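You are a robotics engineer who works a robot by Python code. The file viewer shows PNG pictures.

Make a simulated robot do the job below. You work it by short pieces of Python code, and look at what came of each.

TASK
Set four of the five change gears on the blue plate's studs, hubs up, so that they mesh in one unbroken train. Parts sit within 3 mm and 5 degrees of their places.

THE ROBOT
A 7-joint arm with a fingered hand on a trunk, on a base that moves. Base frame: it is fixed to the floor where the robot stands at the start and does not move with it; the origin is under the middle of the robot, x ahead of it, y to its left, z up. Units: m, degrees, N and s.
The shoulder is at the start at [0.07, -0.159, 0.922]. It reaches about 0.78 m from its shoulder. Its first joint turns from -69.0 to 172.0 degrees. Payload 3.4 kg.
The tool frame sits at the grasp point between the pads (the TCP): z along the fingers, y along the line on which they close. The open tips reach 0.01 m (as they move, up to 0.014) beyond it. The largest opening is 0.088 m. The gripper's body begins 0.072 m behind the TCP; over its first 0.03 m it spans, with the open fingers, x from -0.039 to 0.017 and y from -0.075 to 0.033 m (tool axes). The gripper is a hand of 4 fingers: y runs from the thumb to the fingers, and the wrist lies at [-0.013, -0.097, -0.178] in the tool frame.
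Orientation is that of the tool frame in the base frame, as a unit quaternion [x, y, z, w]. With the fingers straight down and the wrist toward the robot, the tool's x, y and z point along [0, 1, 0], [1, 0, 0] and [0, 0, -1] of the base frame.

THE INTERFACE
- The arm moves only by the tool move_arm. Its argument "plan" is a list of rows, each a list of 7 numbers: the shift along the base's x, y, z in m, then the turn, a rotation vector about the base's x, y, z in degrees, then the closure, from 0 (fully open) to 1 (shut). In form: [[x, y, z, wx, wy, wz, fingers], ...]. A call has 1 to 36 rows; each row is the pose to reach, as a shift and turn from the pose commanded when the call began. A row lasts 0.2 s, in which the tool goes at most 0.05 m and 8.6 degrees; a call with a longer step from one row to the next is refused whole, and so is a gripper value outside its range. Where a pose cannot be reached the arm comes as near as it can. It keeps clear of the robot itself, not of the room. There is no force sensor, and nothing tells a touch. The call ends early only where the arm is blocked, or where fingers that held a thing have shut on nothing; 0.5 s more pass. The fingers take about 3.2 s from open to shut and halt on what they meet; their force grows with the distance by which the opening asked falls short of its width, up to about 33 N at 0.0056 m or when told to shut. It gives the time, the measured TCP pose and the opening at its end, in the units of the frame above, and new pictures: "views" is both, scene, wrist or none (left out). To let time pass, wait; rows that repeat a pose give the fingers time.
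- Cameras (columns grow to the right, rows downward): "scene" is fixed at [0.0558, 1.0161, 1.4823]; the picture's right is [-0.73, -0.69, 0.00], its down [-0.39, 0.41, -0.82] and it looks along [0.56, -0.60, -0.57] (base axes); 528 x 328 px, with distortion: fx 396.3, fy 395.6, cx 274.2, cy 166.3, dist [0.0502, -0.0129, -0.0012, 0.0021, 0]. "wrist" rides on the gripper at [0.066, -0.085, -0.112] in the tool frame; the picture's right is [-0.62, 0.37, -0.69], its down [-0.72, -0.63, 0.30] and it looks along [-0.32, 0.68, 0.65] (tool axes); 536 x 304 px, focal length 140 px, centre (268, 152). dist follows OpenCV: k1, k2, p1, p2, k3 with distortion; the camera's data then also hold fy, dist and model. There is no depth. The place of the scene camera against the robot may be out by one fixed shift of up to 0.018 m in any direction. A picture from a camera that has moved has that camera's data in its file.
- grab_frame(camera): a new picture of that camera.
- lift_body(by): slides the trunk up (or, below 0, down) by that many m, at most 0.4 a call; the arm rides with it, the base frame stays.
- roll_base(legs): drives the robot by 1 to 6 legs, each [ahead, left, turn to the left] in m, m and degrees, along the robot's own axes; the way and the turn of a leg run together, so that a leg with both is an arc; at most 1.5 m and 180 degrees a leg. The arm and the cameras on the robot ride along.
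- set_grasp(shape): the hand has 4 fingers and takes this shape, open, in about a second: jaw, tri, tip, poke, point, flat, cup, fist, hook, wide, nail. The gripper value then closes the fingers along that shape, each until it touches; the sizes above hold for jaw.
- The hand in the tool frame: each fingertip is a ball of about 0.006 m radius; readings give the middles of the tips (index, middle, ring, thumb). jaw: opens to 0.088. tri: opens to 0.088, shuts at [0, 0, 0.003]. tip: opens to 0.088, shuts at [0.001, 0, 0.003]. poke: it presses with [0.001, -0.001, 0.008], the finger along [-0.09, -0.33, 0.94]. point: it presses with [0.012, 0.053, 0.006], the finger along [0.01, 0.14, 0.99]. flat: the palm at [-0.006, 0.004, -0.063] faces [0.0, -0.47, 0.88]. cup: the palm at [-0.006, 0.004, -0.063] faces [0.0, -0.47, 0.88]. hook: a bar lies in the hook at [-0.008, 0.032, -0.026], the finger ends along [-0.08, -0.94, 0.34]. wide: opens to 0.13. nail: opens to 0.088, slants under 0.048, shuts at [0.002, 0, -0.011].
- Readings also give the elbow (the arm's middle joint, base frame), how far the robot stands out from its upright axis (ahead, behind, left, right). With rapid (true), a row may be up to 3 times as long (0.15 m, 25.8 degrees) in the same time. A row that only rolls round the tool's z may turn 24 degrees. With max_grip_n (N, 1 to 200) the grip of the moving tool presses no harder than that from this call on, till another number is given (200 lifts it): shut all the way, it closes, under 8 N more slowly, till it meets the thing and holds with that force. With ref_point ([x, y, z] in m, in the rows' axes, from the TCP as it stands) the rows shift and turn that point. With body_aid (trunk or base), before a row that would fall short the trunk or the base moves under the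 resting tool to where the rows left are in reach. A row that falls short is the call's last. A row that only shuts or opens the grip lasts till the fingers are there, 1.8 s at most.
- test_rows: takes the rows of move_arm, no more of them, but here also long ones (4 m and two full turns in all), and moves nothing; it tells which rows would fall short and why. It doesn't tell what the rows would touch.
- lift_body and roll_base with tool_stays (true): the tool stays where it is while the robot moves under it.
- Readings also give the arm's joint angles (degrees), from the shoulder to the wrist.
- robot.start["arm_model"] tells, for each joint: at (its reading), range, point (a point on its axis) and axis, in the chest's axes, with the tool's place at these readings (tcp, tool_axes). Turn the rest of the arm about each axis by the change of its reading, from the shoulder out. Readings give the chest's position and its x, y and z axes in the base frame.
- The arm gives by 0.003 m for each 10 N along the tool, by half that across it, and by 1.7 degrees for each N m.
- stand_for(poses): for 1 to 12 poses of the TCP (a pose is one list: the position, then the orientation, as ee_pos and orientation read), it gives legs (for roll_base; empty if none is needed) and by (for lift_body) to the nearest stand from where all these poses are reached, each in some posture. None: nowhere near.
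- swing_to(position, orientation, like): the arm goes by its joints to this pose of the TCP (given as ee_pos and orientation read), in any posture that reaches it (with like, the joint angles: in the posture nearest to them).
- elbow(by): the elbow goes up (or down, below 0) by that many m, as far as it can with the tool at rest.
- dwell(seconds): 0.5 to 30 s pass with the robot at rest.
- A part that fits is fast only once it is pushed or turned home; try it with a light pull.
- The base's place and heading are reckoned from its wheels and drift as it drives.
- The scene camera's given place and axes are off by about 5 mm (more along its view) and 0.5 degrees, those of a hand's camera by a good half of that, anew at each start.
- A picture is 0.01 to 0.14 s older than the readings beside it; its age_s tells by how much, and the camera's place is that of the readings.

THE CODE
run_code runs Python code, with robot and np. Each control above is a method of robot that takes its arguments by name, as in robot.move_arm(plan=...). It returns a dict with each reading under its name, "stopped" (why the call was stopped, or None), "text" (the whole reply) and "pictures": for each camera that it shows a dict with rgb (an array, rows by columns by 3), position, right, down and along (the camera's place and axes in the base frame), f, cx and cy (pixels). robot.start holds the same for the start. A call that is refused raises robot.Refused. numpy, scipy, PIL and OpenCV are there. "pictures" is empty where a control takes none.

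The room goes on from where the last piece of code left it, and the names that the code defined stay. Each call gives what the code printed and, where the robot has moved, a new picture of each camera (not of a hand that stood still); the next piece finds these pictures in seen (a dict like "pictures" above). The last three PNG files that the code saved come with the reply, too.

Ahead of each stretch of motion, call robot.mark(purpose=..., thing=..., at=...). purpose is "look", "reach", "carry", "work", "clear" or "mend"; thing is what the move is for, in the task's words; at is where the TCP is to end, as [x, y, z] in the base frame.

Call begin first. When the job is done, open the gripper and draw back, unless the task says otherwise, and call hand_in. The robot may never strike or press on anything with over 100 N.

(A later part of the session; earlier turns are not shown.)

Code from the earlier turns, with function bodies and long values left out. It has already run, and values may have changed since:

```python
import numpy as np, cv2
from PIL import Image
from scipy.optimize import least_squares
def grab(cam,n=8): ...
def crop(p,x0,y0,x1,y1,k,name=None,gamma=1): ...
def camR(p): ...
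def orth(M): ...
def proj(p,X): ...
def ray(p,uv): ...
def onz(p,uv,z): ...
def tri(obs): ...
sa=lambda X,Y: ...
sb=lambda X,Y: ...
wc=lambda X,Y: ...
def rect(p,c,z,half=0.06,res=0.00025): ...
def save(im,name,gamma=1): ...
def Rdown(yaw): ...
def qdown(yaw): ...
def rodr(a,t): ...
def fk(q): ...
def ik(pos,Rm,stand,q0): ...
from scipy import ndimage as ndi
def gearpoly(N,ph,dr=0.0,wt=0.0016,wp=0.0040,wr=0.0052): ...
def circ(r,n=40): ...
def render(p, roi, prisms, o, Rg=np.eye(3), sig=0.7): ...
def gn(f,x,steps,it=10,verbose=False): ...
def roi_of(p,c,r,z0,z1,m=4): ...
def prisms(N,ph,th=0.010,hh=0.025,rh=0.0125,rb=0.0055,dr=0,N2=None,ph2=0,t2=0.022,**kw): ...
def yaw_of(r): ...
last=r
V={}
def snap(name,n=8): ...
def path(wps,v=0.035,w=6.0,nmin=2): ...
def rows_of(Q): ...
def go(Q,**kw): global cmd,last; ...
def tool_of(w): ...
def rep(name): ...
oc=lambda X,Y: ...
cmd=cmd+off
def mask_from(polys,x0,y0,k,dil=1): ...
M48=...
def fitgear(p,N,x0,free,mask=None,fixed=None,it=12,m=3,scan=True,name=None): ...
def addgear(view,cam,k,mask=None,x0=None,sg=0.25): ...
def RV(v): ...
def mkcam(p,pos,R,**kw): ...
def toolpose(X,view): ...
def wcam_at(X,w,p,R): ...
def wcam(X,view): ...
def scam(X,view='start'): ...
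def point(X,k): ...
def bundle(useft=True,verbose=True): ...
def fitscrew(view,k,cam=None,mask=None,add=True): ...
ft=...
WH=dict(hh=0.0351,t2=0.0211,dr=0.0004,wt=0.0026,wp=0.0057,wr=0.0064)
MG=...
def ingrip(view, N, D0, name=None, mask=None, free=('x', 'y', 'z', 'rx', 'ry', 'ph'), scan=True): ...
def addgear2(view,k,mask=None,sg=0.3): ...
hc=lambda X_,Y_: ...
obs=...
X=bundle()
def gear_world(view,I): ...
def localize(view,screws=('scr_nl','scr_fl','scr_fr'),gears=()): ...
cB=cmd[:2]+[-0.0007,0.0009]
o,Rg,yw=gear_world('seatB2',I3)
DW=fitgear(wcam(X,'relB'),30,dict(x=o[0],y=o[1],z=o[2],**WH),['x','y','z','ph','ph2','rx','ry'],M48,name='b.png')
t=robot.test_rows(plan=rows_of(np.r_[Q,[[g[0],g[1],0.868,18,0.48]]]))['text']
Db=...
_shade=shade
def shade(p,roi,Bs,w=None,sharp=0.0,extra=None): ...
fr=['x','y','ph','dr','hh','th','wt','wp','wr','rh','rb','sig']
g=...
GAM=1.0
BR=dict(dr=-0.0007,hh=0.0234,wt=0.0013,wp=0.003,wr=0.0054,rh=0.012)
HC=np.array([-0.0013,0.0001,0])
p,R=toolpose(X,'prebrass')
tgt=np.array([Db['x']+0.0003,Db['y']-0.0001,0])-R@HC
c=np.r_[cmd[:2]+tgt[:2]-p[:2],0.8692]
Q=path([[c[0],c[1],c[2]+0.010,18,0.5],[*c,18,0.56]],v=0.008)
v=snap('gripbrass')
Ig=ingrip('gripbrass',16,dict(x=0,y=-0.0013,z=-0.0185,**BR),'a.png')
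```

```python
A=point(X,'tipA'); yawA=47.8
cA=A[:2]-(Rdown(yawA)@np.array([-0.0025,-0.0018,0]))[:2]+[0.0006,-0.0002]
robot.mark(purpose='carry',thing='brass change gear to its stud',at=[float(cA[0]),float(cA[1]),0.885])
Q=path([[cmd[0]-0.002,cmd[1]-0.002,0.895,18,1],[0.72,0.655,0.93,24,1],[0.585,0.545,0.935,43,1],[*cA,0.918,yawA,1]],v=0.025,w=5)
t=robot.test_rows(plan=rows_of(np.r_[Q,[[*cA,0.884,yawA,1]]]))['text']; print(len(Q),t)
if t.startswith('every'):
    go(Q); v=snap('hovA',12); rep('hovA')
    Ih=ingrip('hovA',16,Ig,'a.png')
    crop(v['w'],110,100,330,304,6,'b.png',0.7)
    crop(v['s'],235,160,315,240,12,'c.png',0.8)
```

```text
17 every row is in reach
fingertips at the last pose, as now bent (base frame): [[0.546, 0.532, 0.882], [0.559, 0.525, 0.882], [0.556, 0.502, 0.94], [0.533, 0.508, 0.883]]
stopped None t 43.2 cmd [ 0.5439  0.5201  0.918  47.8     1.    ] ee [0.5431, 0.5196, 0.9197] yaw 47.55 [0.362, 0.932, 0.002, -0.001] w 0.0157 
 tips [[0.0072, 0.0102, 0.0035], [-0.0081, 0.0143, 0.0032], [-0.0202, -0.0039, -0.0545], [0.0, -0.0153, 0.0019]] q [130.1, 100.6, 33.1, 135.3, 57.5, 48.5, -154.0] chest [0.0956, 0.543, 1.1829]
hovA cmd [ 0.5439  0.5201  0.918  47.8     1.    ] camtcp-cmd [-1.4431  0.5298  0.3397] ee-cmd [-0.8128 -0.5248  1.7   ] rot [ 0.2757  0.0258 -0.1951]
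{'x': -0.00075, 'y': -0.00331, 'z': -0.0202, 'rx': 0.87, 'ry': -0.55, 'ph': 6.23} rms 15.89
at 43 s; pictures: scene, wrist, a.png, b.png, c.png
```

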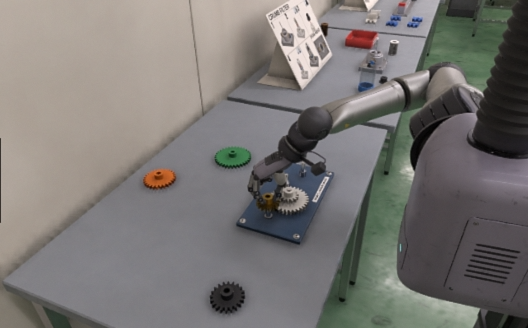

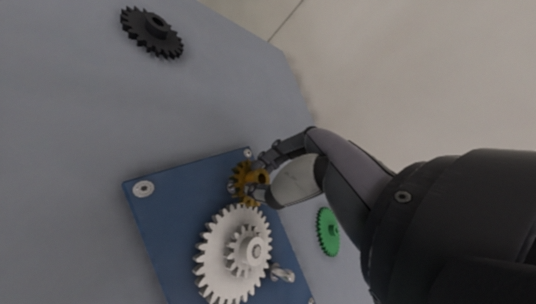

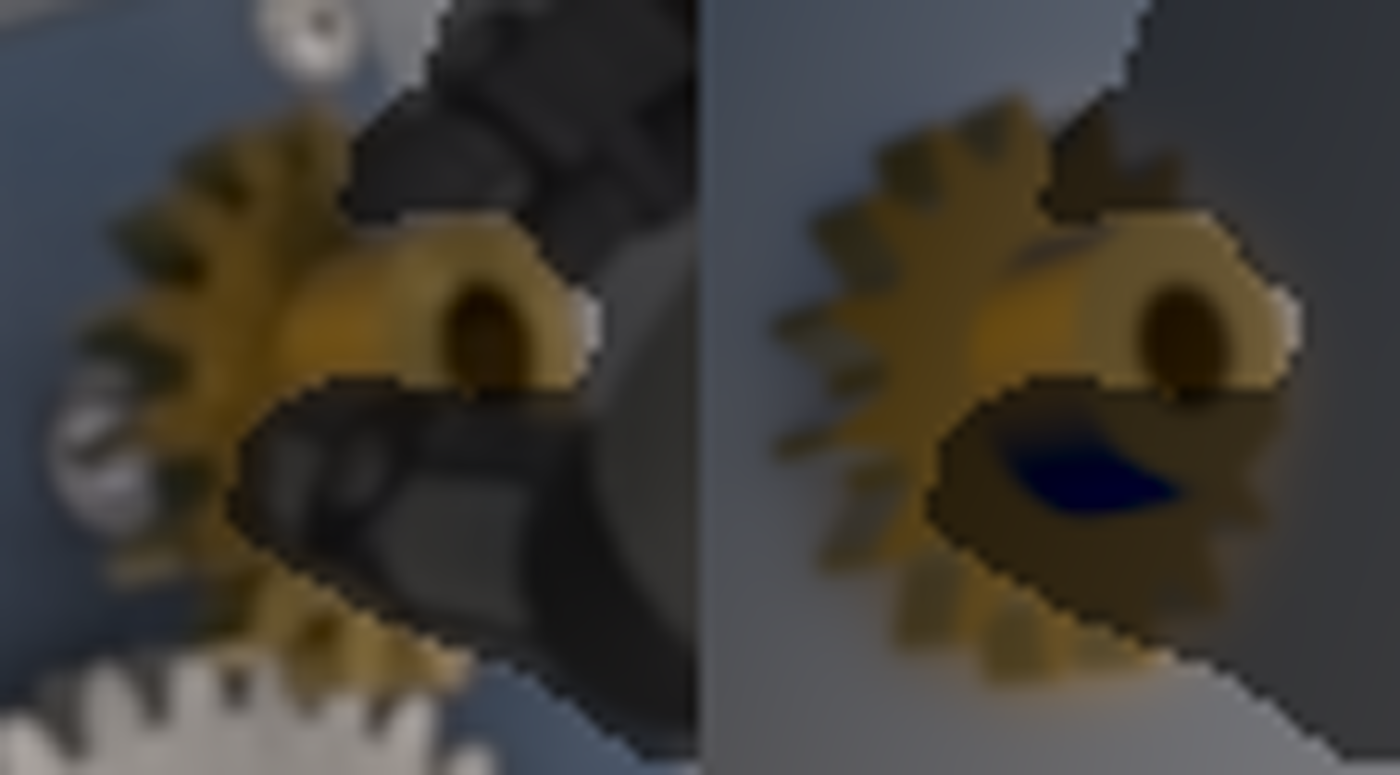

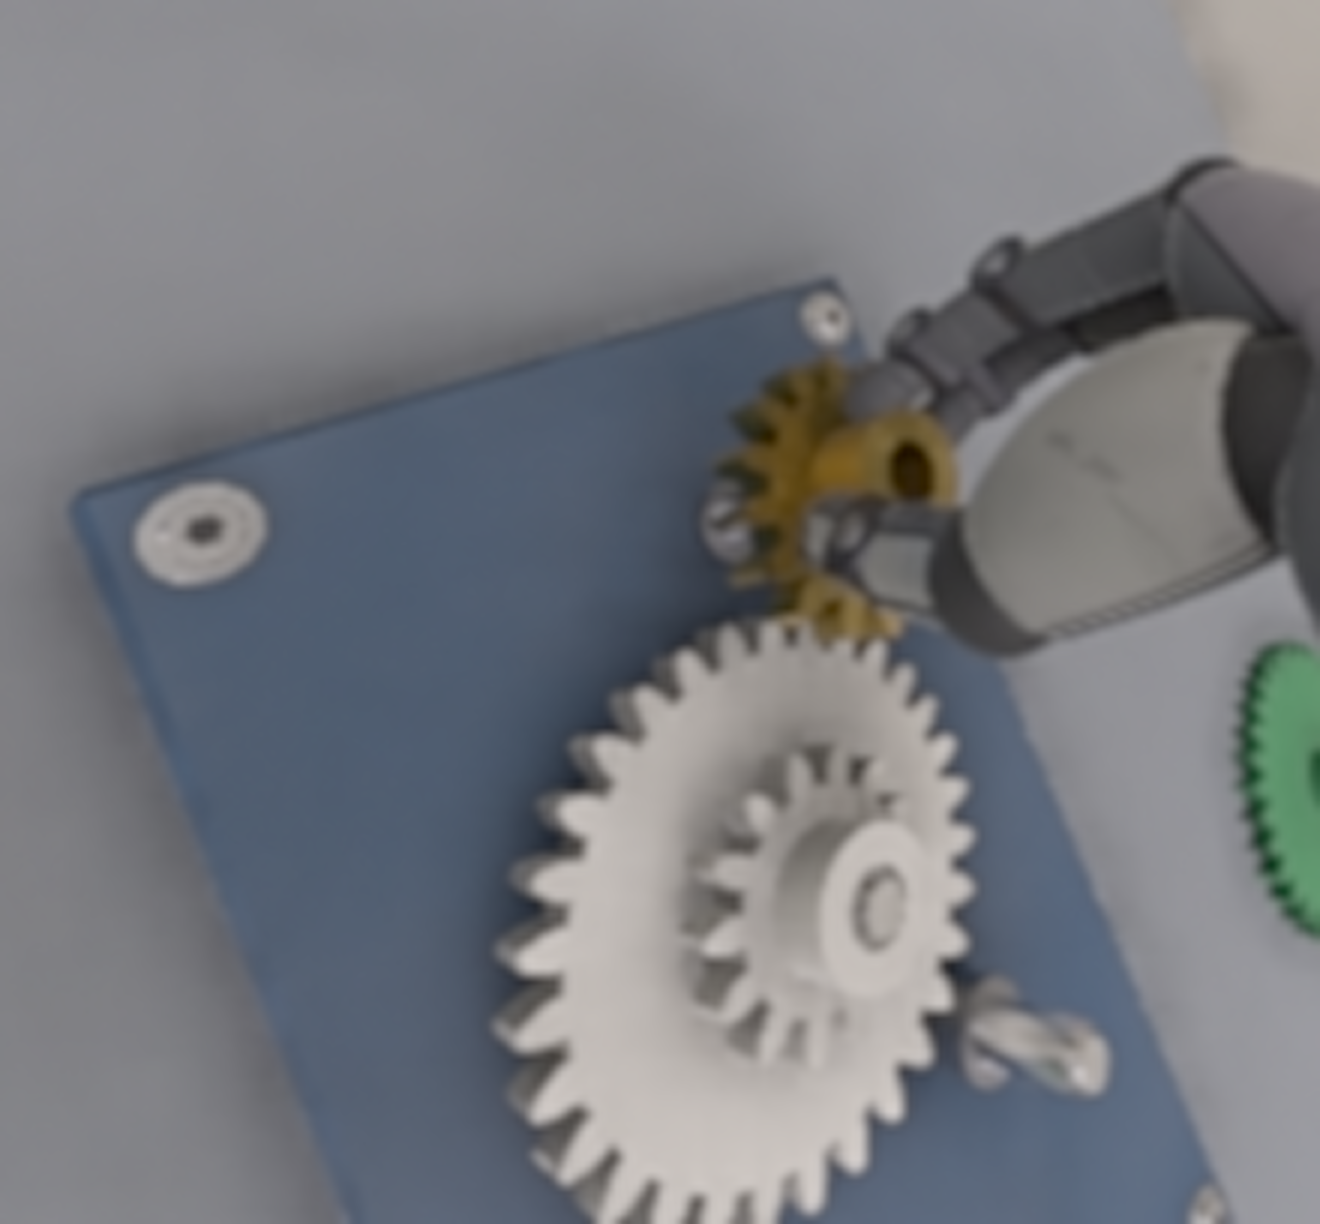

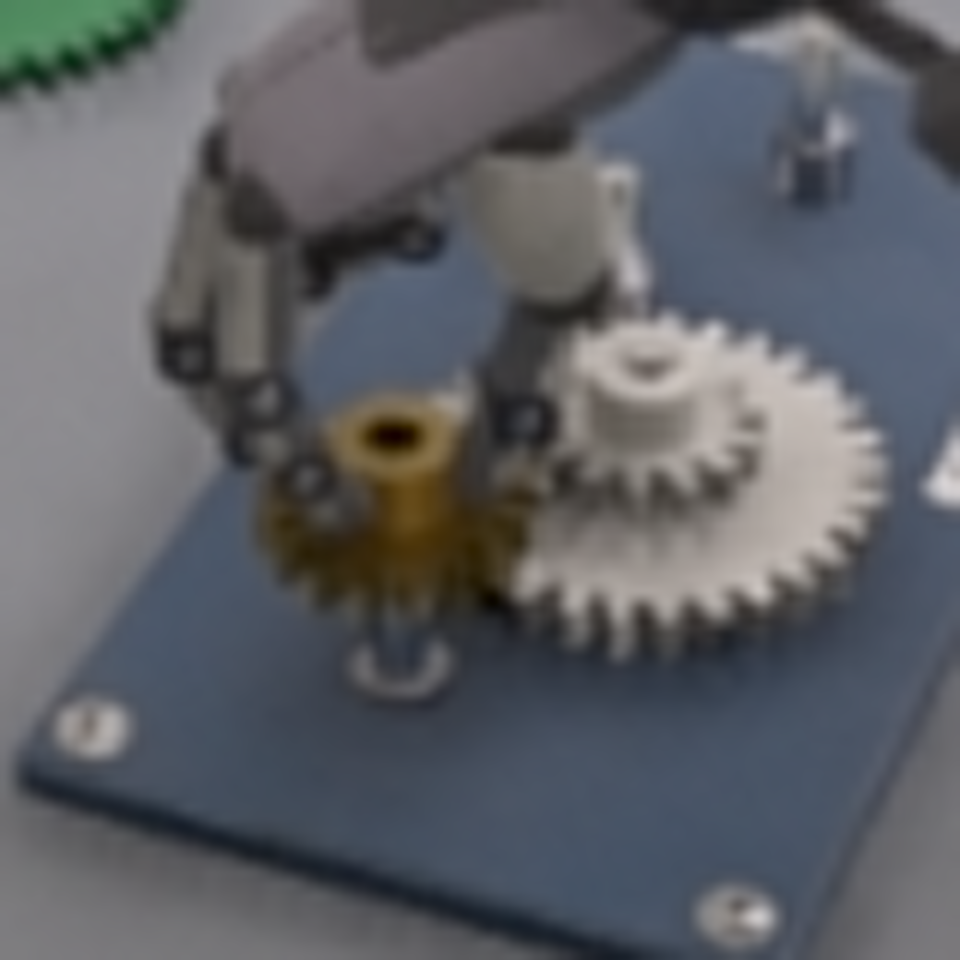

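```python
localize('hovA',screws=('scr_nl','scr_fl'),gears=('black','green'))
Mclut=mask_from([[(690,610),(800,610),(830,630),(920,640),(920,700),(690,700)],[(695,480),(745,490),(755,560),(695,560)],[(790,280),(880,280),(880,350),(790,350)]],110,100,6)
Mbr=mask_from([[(700,400),(1100,400),(1100,660),(900,640),(830,642),(770,610),(700,590)],[(965,975),(1120,975),(1120,1100),(955,1100)]],110,100,6)
DWa=fitgear(wcam(X,'hovA'),30,dict(x=0.5415,y=0.4476,z=0.8677,**WH),['x','y','z','ph','ph2'],Mbr,name='b.png')
DWs=fitgear(scam(X,'prebrass'),30,dict(x=0.5415,y=0.4476,z=0.866,sig=0.4,**WH),['x','y','ph','ph2','dr'],m=1)
DWr=fitgear(wcam(X,'relB'),30,dict(x=0.5415,y=0.4476,z=0.8677,**WH),['x','y','z','ph','ph2'],M48)
top=lambda D:[D['x'],D['y'],D['z']+0.009]
obs+=[('hovA','w','onB',proj(wcam(X,'hovA'),top(DWa)),0.25),('relB','w','onB',proj(wcam(X,'relB'),top(DWr)),0.25),('start','s','onB',proj(scam(X),top(DWs)),0.25)]
obs.append(('hovA','w','tipC',(110+1088/6,100+1058/6),0.5))
_point=point
def point(X,k):
    if k.startswith('on'): return np.r_[X[k[-1]],X['z'][6]+(12 if k[-1] in 'CD' else 0)]/1000
    return _point(X,k)
import inspect
def bundle(useft=True,verbose=True):
    X0={k:np.array(v,float) for k,v in X.items()}
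    if len(X0['z'])<7: X0['z']=np.r_[X0['z'],876.]
    pr=dict(mount=[3,3,3,.35,.35,.35],scene=[10,10,10,.5,.5,.5],drift=[10,10,1],wi=[0.3,1.0],ftz=[1.5])
    for v in {o[0] for o in obs if o[1]=='w'}: X0.setdefault('v_'+v,np.zeros(6))
    for k in X0:
        if k.startswith('v_'): pr[k]=[.5,.5,.5,.05,.05,.05]
    keys=list(X0); idx=np.cumsum([0]+[len(X0[k]) for k in keys])
    un=lambda x:{k:x[idx[i]:idx[i+1]] for i,k in enumerate(keys)}
    def f(x,show=False):
        Y=un(x); r=[]; cams={}; sc=scam(Y)
        def cam(v,c):
            if c=='s': return sc
            if v not in cams: cams[v]=wcam(Y,v)
            return cams[v]
        for v,c,k,uv,sg in obs:
            e=proj(cam(v,c),point(Y,k))-uv; r+=list(e/sg)
            if show and np.abs(e/sg).max()>1.5: print('  res',v,c,k,e)
        for v,c,i,uv in ft:
            p,R=toolpose(Y,v); e=proj(cam(v,c),p+R@(np.array(V[v]['r']['fingertips'][i])+[0,0,Y['ftz'][0]/1000]))-uv
            r+=list(e/(1.0 if i<3 else 1.5))
        for k,s_ in pr.items(): r+=list(Y[k]/s_)
        return np.array(r)
    res=least_squares(f,np.concatenate([X0[k] for k in keys]),loss='soft_l1',f_scale=1.5,max_nfev=8)
    Y=un(res.x)
    if verbose:
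        f(res.x,True); print('cost',res.cost,len(res.fun)-len(res.x))
        for k in keys:
            if not k.startswith('v_'): print(k,np.round(Y[k],2))
        print([round(np.linalg.norm(Y[a]-Y[b]),2) for a,b in('AB','BC','CD')])
    return Y
X=bundle()
At=point(X,'tipA')
for fr_,z0 in [(('x','y','z','rx','ry','ph'),-0.019),(('x','y','z','ph'),-0.019),(('x','y','ph'),-0.0188),(('x','y','rx','ph'),-0.0188)]:
    Ih=ingrip('hovA',16,dict(x=-0.0015,y=-0.003,z=z0,**BR),'a.png',mask=MG*Mclut,free=fr_)
    o,Rg,yw=gear_world('hovA',Ih); print('  offset',(o-At)*1000,'axis',Rg[:,2],'phase',(Ih['ph']+yw)%22.5)
print('scene bore',(onz(scam(X),(235+394/12,160+435/12),o[2]+0.0234)-At)*1000)
```

```text
hovA scr_nl [-0.2384  0.7216] 0.007296774539594018 4.0
hovA scr_fl [0.2241 1.2087] 0.00899533884133452 6.7
hovA black {'x': 0.45047, 'y': 0.72676, 'z': np.float64(0.85056), 'ph': 8.34} rms 5.02
hovA green {'x': 0.79773, 'y': 0.39847, 'z': np.float64(0.85056), 'ph': 4.25} rms 14.99
loc hovA [ 0.1628 -0.718   0.1046 -0.0089 -0.0096  0.0072] res [ 0.4 -0.  -0.8  1.1 -0.1 -0.3  0.9 -0.1]
{'x': 0.54147, 'y': 0.44832, 'z': 0.86773, 'ph': 5.06, 'ph2': 23.29} rms 10.91
{'x': 0.54221, 'y': 0.44781, 'z': 0.866, 'ph': 4.93, 'ph2': 23.33, 'dr': -0.00017} rms 14.46
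{'x': 0.54118, 'y': 0.44745, 'z': 0.86772, 'ph': 4.96, 'ph2': -0.63} rms 8.59
cost 30.29910562515786 175
mount [-5.24  1.25 -2.51 -0.2   0.16  0.05]
scene [ 5.02 -3.78  1.2   0.13 -0.03 -0.17]
drift [-0.69  0.02 -0.4 ]
wi [0.01 0.11]
ftz [0.56]
z [859.7  862.56 865.78 877.68 891.47 902.9  875.5 ]
g_black [450.15 726.34]
g_brass [764.6  692.78]
g_orange [863.7  600.86]
g_green [799.32 397.7 ]
g_white [691.81 210.92]
A [543.62 517.54]
B [541.91 447.92]
C [586.   407.54]
D [588.92 337.54]
scr_fl [576.51 568.61]
scr_fr [666.36 328.69]
scr_nr [543.33 282.65]
scr_nl [453.95 522.02]
[np.float64(69.64), np.float64(59.79), np.float64(70.06)]
{'x': 0.00036, 'y': -0.00446, 'z': -0.02158, 'rx': -0.51, 'ry': -0.1, 'ph': 6.44} rms 4.83
  offset [ 2.631  -0.0811  5.3202] axis [-0.0075  0.      1.    ] phase 9.042723111279209
{'x': -0.00075, 'y': -0.00362, 'z': -0.02019, 'ph': 6.06} rms 4.86
  offset [ 1.2688 -0.337   6.7088] axis [ 0.0003 -0.0047  1.    ] phase 8.660284263478196
{'x': -0.00178, 'y': -0.00292, 'z': -0.0188, 'ph': 5.62} rms 4.92
  offset [ 0.0529 -0.6271  8.0989] axis [ 0.0003 -0.0047  1.    ] phase 8.223437264769437
{'x': -0.00175, 'y': -0.00317, 'z': -0.0188, 'rx': -0.85, 'ph': 5.67} rms 4.9
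  offset [ 0.2558 -0.7812  8.0981] axis [-0.0106  0.0053  0.9999] phase 8.269022420252192
scene bore [ 0.2618  0.4739 31.4981]
at 43 s; pictures: b.png, a.png
```

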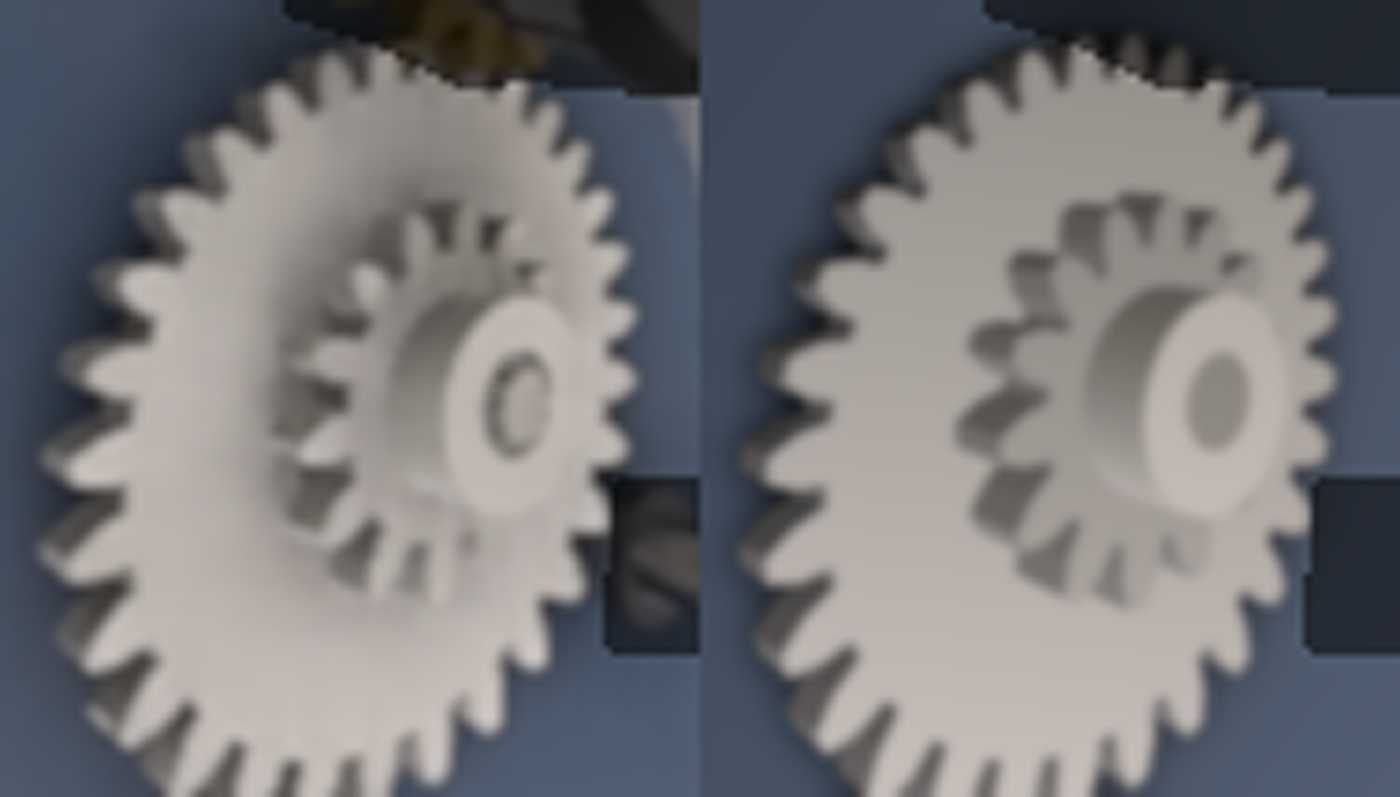

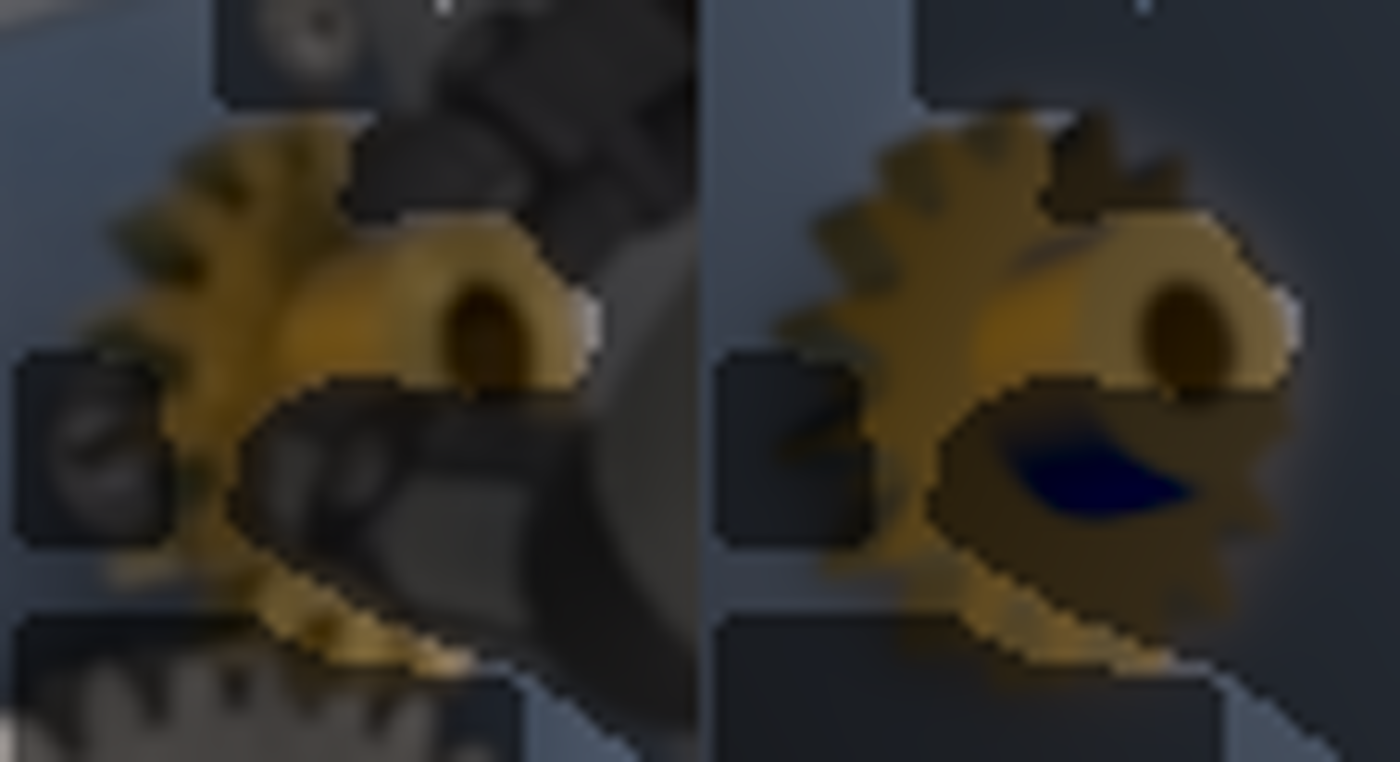

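```python
cA=cmd[:2]+[-0.0005,0.0003]; yawA=48.3
go(path([[*cA,0.912,yawA,1],[*cA,0.8975,yawA,1]],v=0.005)); v=snap('inA',12); rep('inA')
localize('inA',screws=('scr_nl','scr_fl'),gears=('black',))
crop(v['w'],200,140,310,250,11,'b.png',0.6)
crop(v['s'],235,160,315,240,12,'c.png',0.8)
def whitemask(view):
    I=V[view]['w']['rgb']; m=(I[...,2]>0.8*I[...,0])&(I[...,2]<1.08*I[...,0])&(I.mean(-1)>75)
    return 1.0-ndi.binary_dilation(m,iterations=1)
for fr_ in [('x','y','z','rx','ry','ph'),('x','y','ph')]:
    I1=ingrip('inA',16,dict(x=-0.0015,y=-0.003,z=-0.0194,**BR),'a.png',mask=MG*whitemask('inA'),free=fr_)
    o,Rg,yw=gear_world('inA',I1); print('  offset',(o-At)*1000,'axis',Rg[:,2],'phase',(I1['ph']+yw)%22.5)
```

```text
stopped None t 44.6 cmd [ 0.5434  0.5204  0.8975 48.3     1.    ] ee [0.5425, 0.5187, 0.8982] yaw 47.91 [0.359, 0.933, 0.001, -0.002] w 0.0157 
 tips [[0.0072, 0.0102, 0.0035], [-0.0081, 0.0143, 0.0035], [-0.0202, -0.0039, -0.0545], [0.0, -0.0153, 0.0019]] q [128.9, 98.2, 29.3, 133.5, 53.9, 43.8, -151.5] chest [0.0952, 0.5429, 1.1829]
inA cmd [ 0.5434  0.5204  0.8975 48.3     1.    ] camtcp-cmd [-1.8821  0.2789  0.3496] ee-cmd [-0.9128 -1.7248  0.7   ] rot [ 0.2443  0.1794 -0.2583]
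inA scr_nl [-0.747   0.0684] 0.0072554542094018445 4.1
inA scr_fl [-0.8825  0.5759] 0.008780986847894724 7.2
inA black {'x': 0.44965, 'y': 0.72604, 'z': np.float64(0.8507), 'ph': 8.29} rms 5.39
loc inA [ 0.6649 -0.1577  0.266   0.0059  0.0056  0.0088] res [ 0.4 -0.3  0.2  1.4 -0.5 -0.4]
{'x': -0.00296, 'y': -0.00374, 'z': -0.01971, 'rx': -0.63, 'ry': 4.1, 'ph': 1.6} rms 5.15
  offset [ -0.6869  -1.6012 -13.0821] axis [0.0428 0.0562 0.9975] phase 4.64935210648143
{'x': -0.00196, 'y': -0.00348, 'z': -0.0194, 'ph': 3.26} rms 5.31
  offset [ -0.2109  -0.6918 -12.7716] axis [ 0.0032 -0.0044  1.    ] phase 6.311380095732709
at 45 s; pictures: scene, wrist, b.png, c.png, a.png
```

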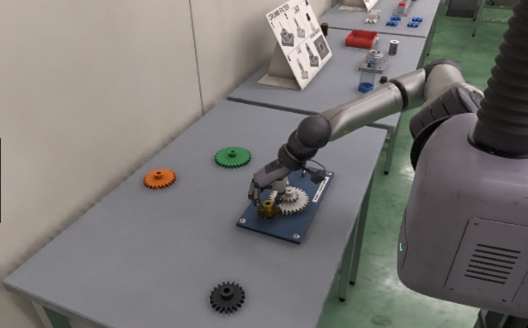

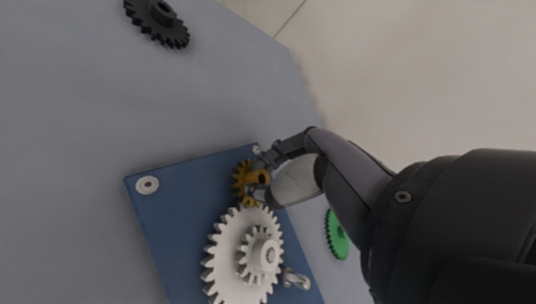

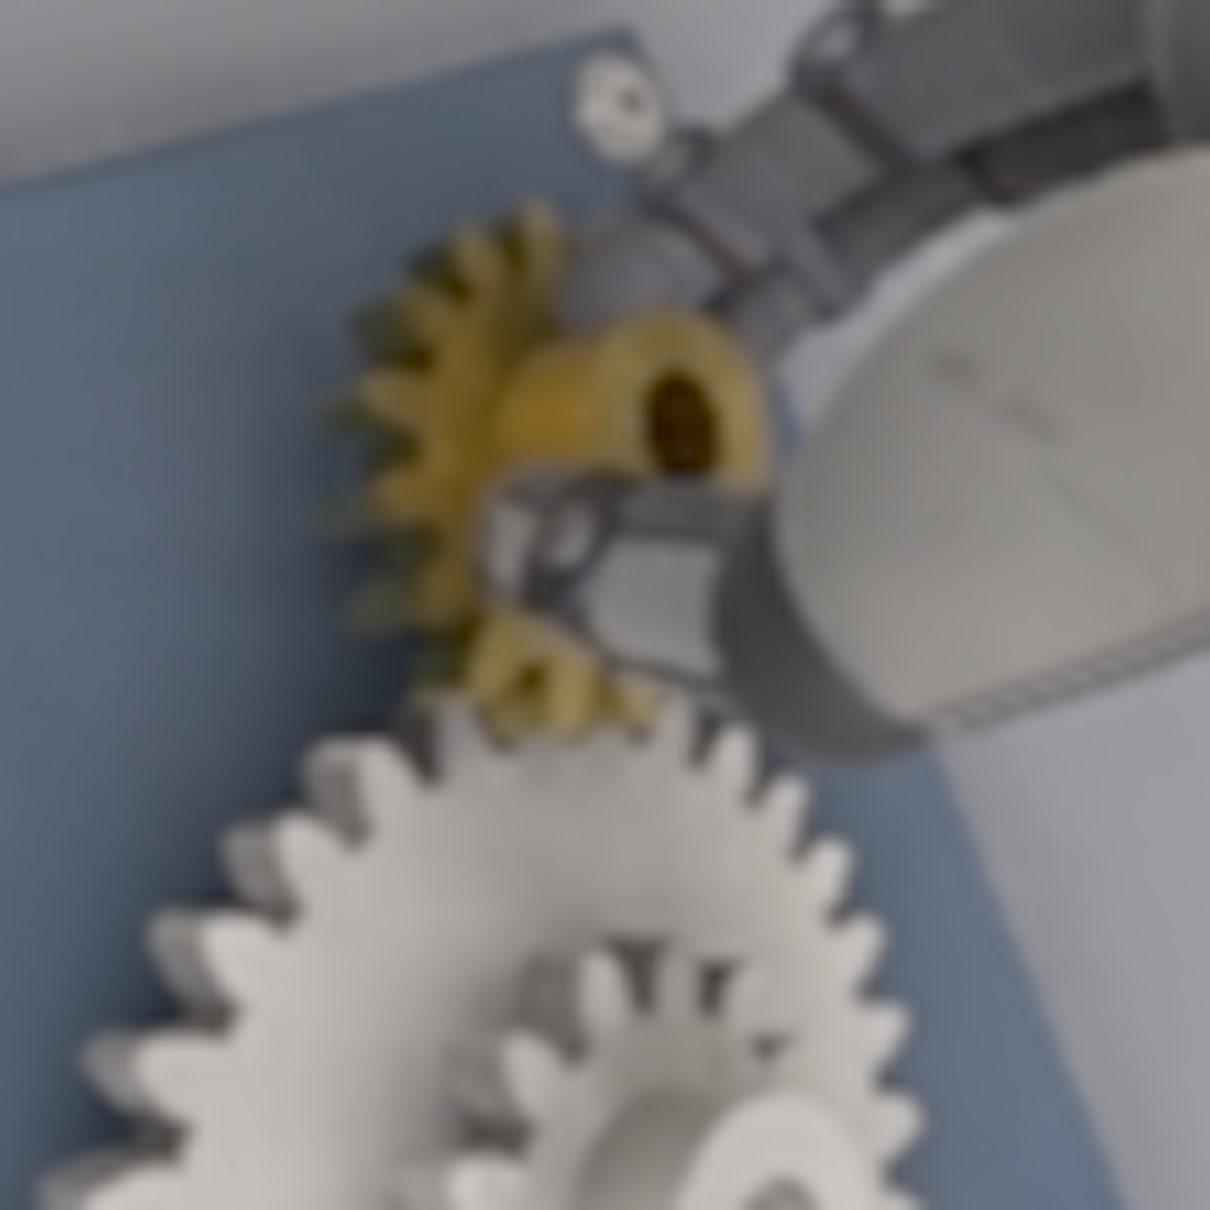

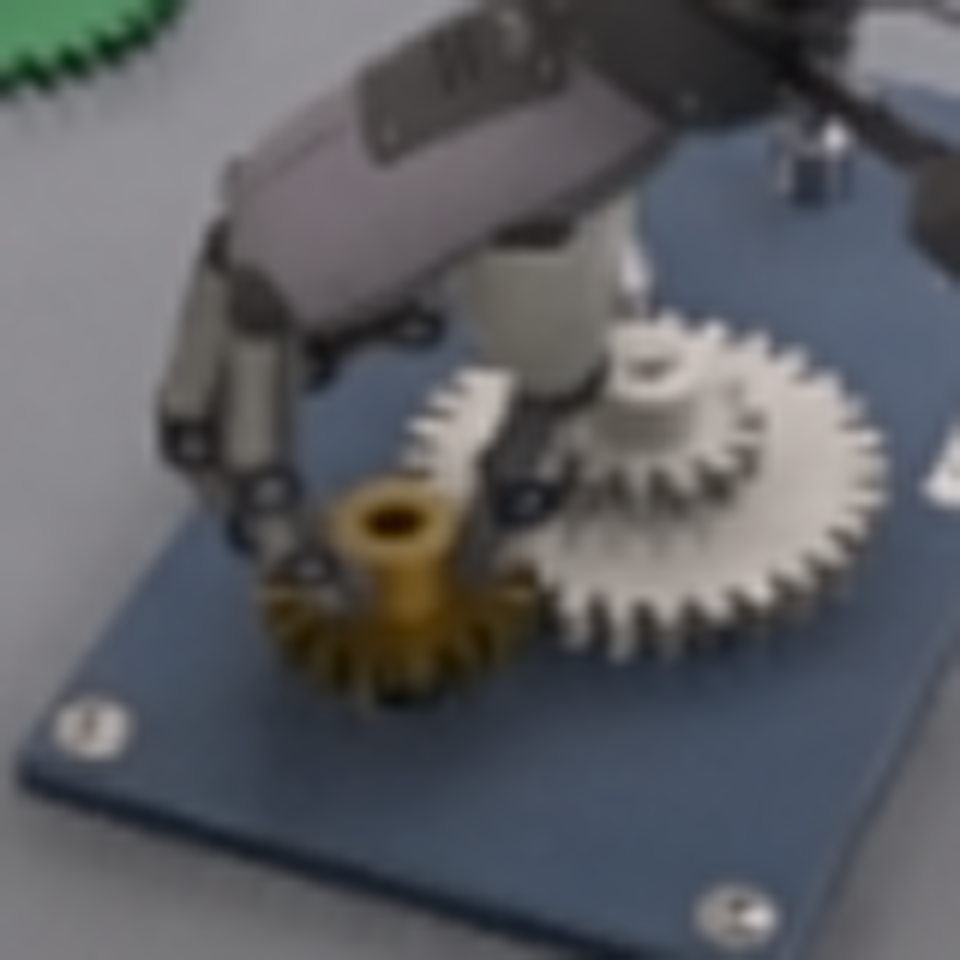

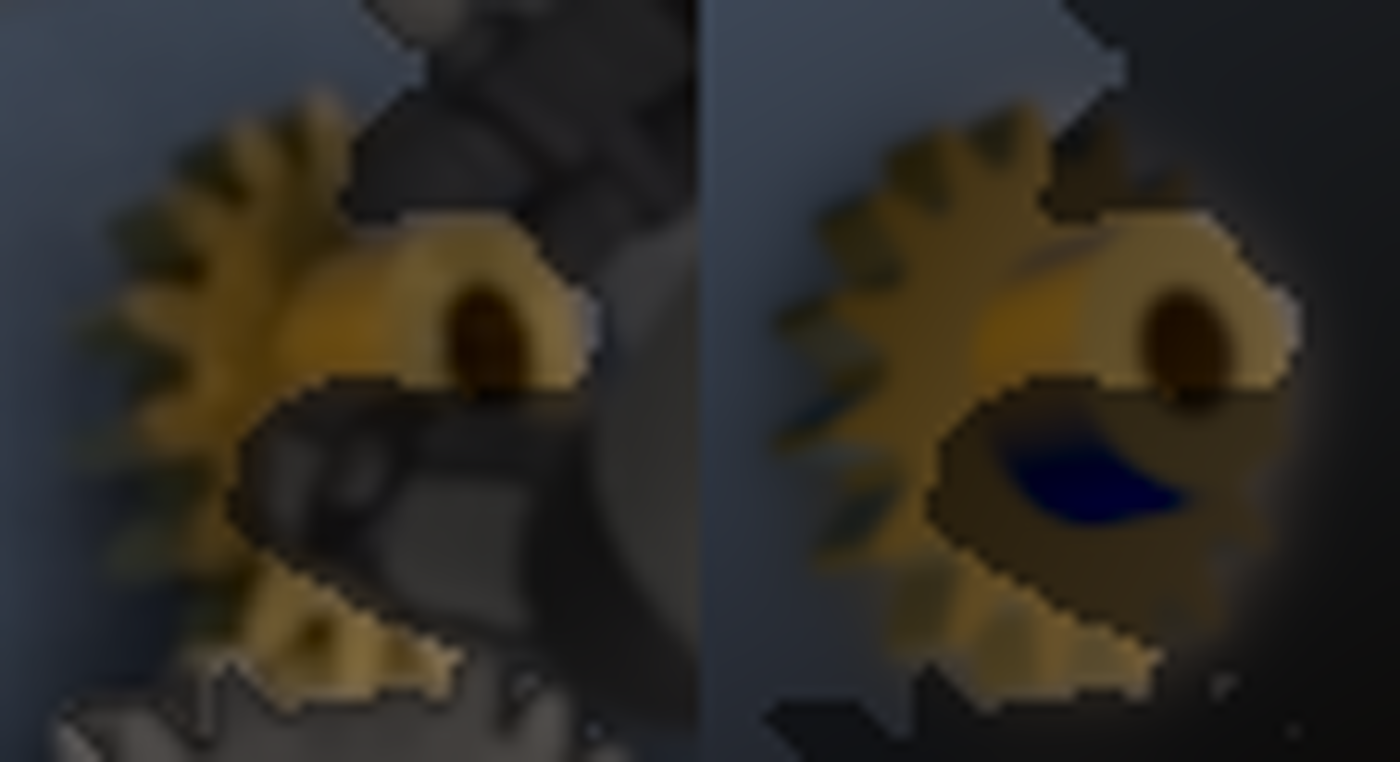

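```python
def rectov(p,c,z,gears,half=0.035,res=0.0001,gain=1.0,gamma=0.6):
    im=rect(p,c,z,half,res)*gain; im=(255*(np.clip(im,0,255)/255)**gamma).astype(np.uint8).copy()
    for (gx,gy,N,ph,col) in gears:
        pl=gearpoly(N,ph,0,0.0018,0.0042,0.0055)+[gx,gy]
        q=np.stack([(c[1]-pl[:,1]+half)/res,(c[0]-pl[:,0]+half)/res],1)
        cv2.polylines(im,[np.round(q).astype(np.int32)],True,col,1,cv2.LINE_AA)
    return im
outs=[]
for vw in ('hovA','inA'):
    w=wcam_at(X,V[vw]['w'],np.zeros(3),Rdown(0))
    outs.append(rectov(w,[-0.0015,-0.003],-0.0194+0.009,[(-0.0014,-0.0032,16,5.9,(255,0,0))],gain=1.5))
Bc=point(X,'tipB')
outs.append(rectov(scam(X,'inA'),At,o[2]+0.009,[(At[0],At[1],16,9.0,(255,0,0))],gain=1.5))
outs.append(rectov(wcam(X,'inA'),(At+Bc)/2,0.8755,[(At[0],At[1],16,9.0,(255,0,0)),(Bc[0],Bc[1],30,5.0,(0,255,0))],gain=1.2))
Image.fromarray(np.vstack([np.hstack(outs[:2]),np.hstack(outs[2:])])).save('a.png')
```

```text
at 45 s; pictures: a.png
```

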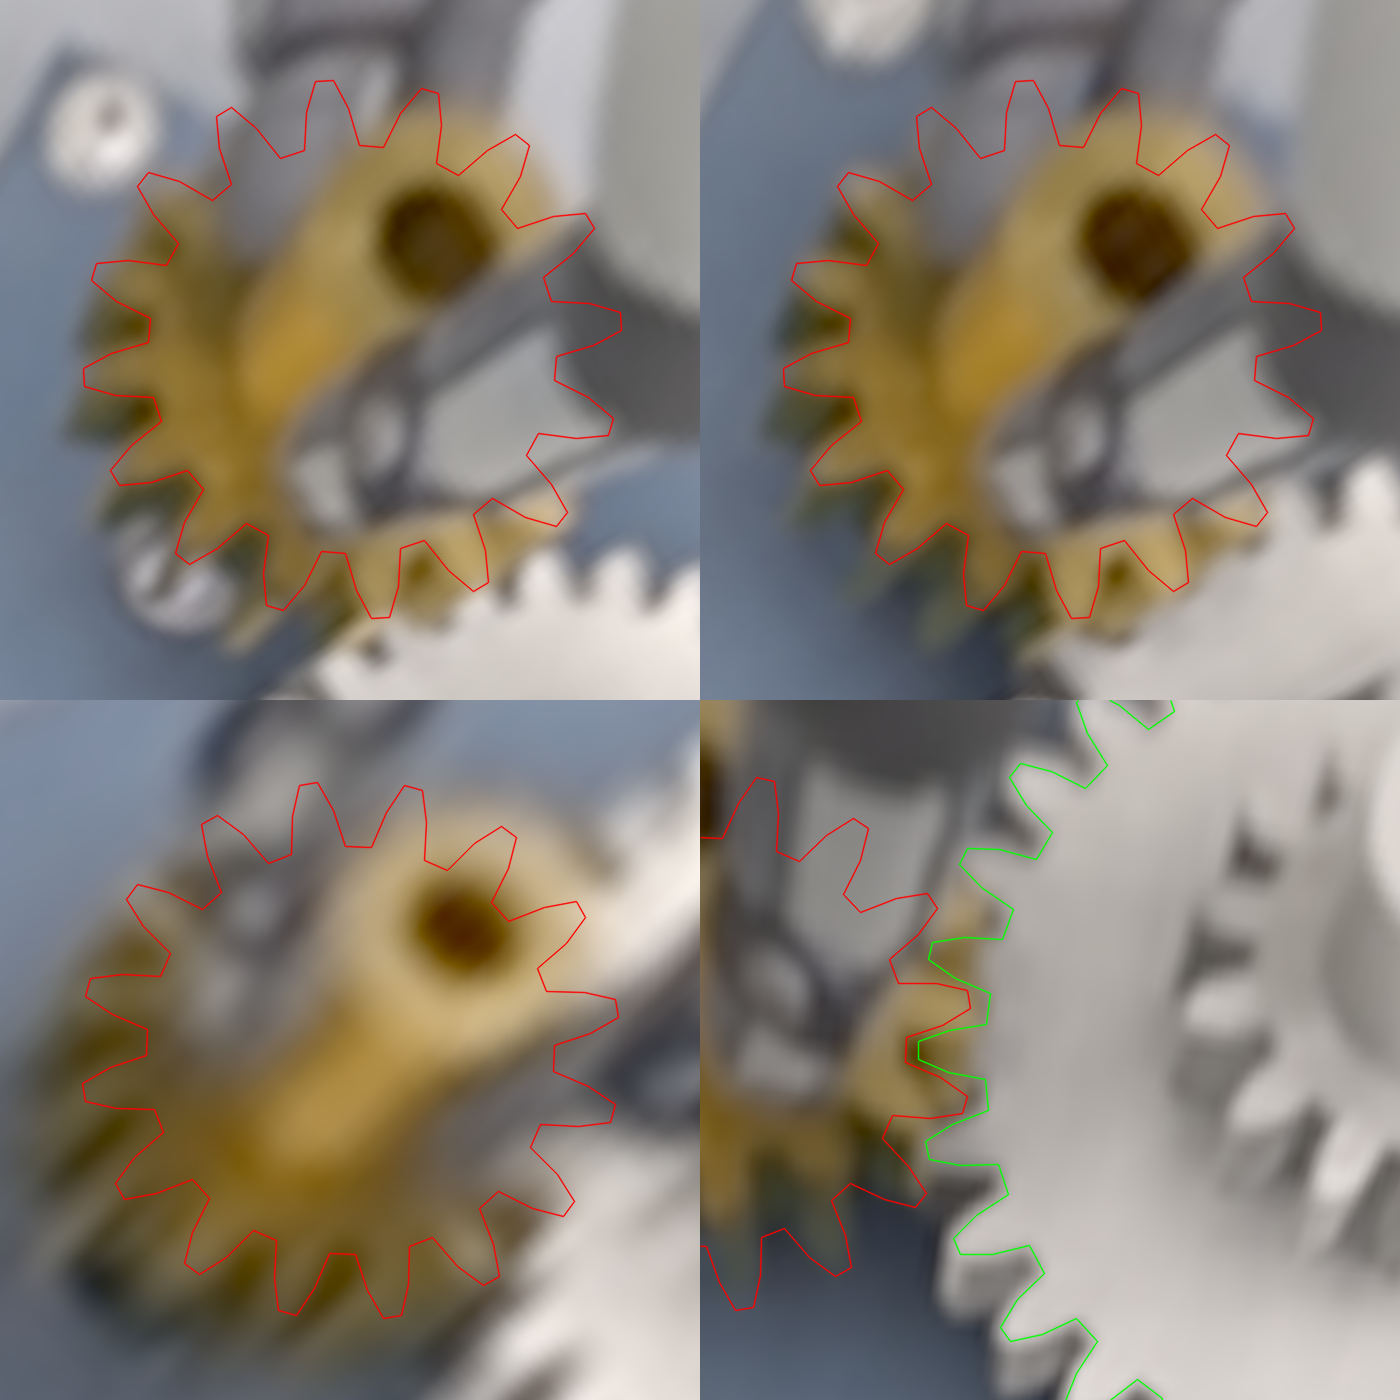

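```python
yawA=49.0; cA=cmd[:2]+[0,0.0002]
go(path([[*cA,0.896,yawA,1],[*cA,0.8845,yawA,1]],v=0.003)); v=snap('seatA',12); rep('seatA')
localize('seatA',screws=('scr_nl',),gears=('black',))
crop(v['w'],200,140,310,250,11,'b.png',0.6)
crop(v['s'],235,160,315,240,12,'c.png',0.8)
for fr_ in [('x','y','z','rx','ry','ph'),('x','y','ph')]:
    I2=ingrip('seatA',16,dict(x=-0.0015,y=-0.003,z=-0.0194,**BR),None,mask=MG*whitemask('seatA'),free=fr_)
    o,Rg,yw=gear_world('seatA',I2); print('  gear',o,(o-At)*1000,'axis',Rg[:,2],'phase',(I2['ph']+yw)%22.5)
Image.fromarray(rectov(wcam(X,'seatA'),(2*At+Bc)/3,0.8755,[(At[0],At[1],16,9.0,(255,0,0)),(Bc[0],Bc[1],30,5.0,(0,255,0))],gain=1.2,half=0.055)).save('a.png')
```

```text
stopped None t 46.1 cmd [ 0.5434  0.5206  0.8845 49.      1.    ] ee [0.5428, 0.5205, 0.8869] yaw 48.53 [0.354, 0.935, 0.002, -0.003] w 0.0173 
 tips [[0.006, 0.0089, 0.0025], [-0.0074, 0.0144, 0.0015], [-0.0202, -0.0039, -0.0545], [-0.0014, -0.016, 0.0019]] q [128.3, 96.1, 26.8, 132.2, 51.4, 40.5, -149.3] chest [0.0948, 0.5423, 1.1823]
seatA cmd [ 0.5434  0.5206  0.8845 49.      1.    ] camtcp-cmd [-1.6496  1.049   1.8366] ee-cmd [-0.6128 -0.1248  2.4   ] rot [ 0.1992  0.1264 -0.4402]
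seatA scr_nl [-0.2199  0.1927] 0.007275629963299978 4.4
seatA black {'x': 0.44982, 'y': 0.72637, 'z': np.float64(0.8507), 'ph': 8.54} rms 5.57
loc seatA [ 0.2241 -0.1969  0.0312  0.0017 -0.0004 -0.0089] res [-0.1  0.1  0.3 -0. ]
{'x': -0.00508, 'y': -0.00323, 'z': -0.01538, 'rx': -2.89, 'ry': 2.05, 'ph': 3.8} rms 4.6
  gear [0.541  0.5156 0.871 ] [ -2.6144  -1.9518 -20.4995] axis [-0.0119  0.0566  0.9983] phase 7.349475154601635
{'x': -0.00209, 'y': -0.0042, 'z': -0.0194, 'ph': 5.91} rms 4.74
  gear [0.5437 0.5172 0.8669] [  0.0852  -0.3367 -24.5179] axis [ 0.0022 -0.0035  1.    ] phase 9.456543386311765
at 46 s; pictures: scene, wrist, b.png, c.png, a.png
```

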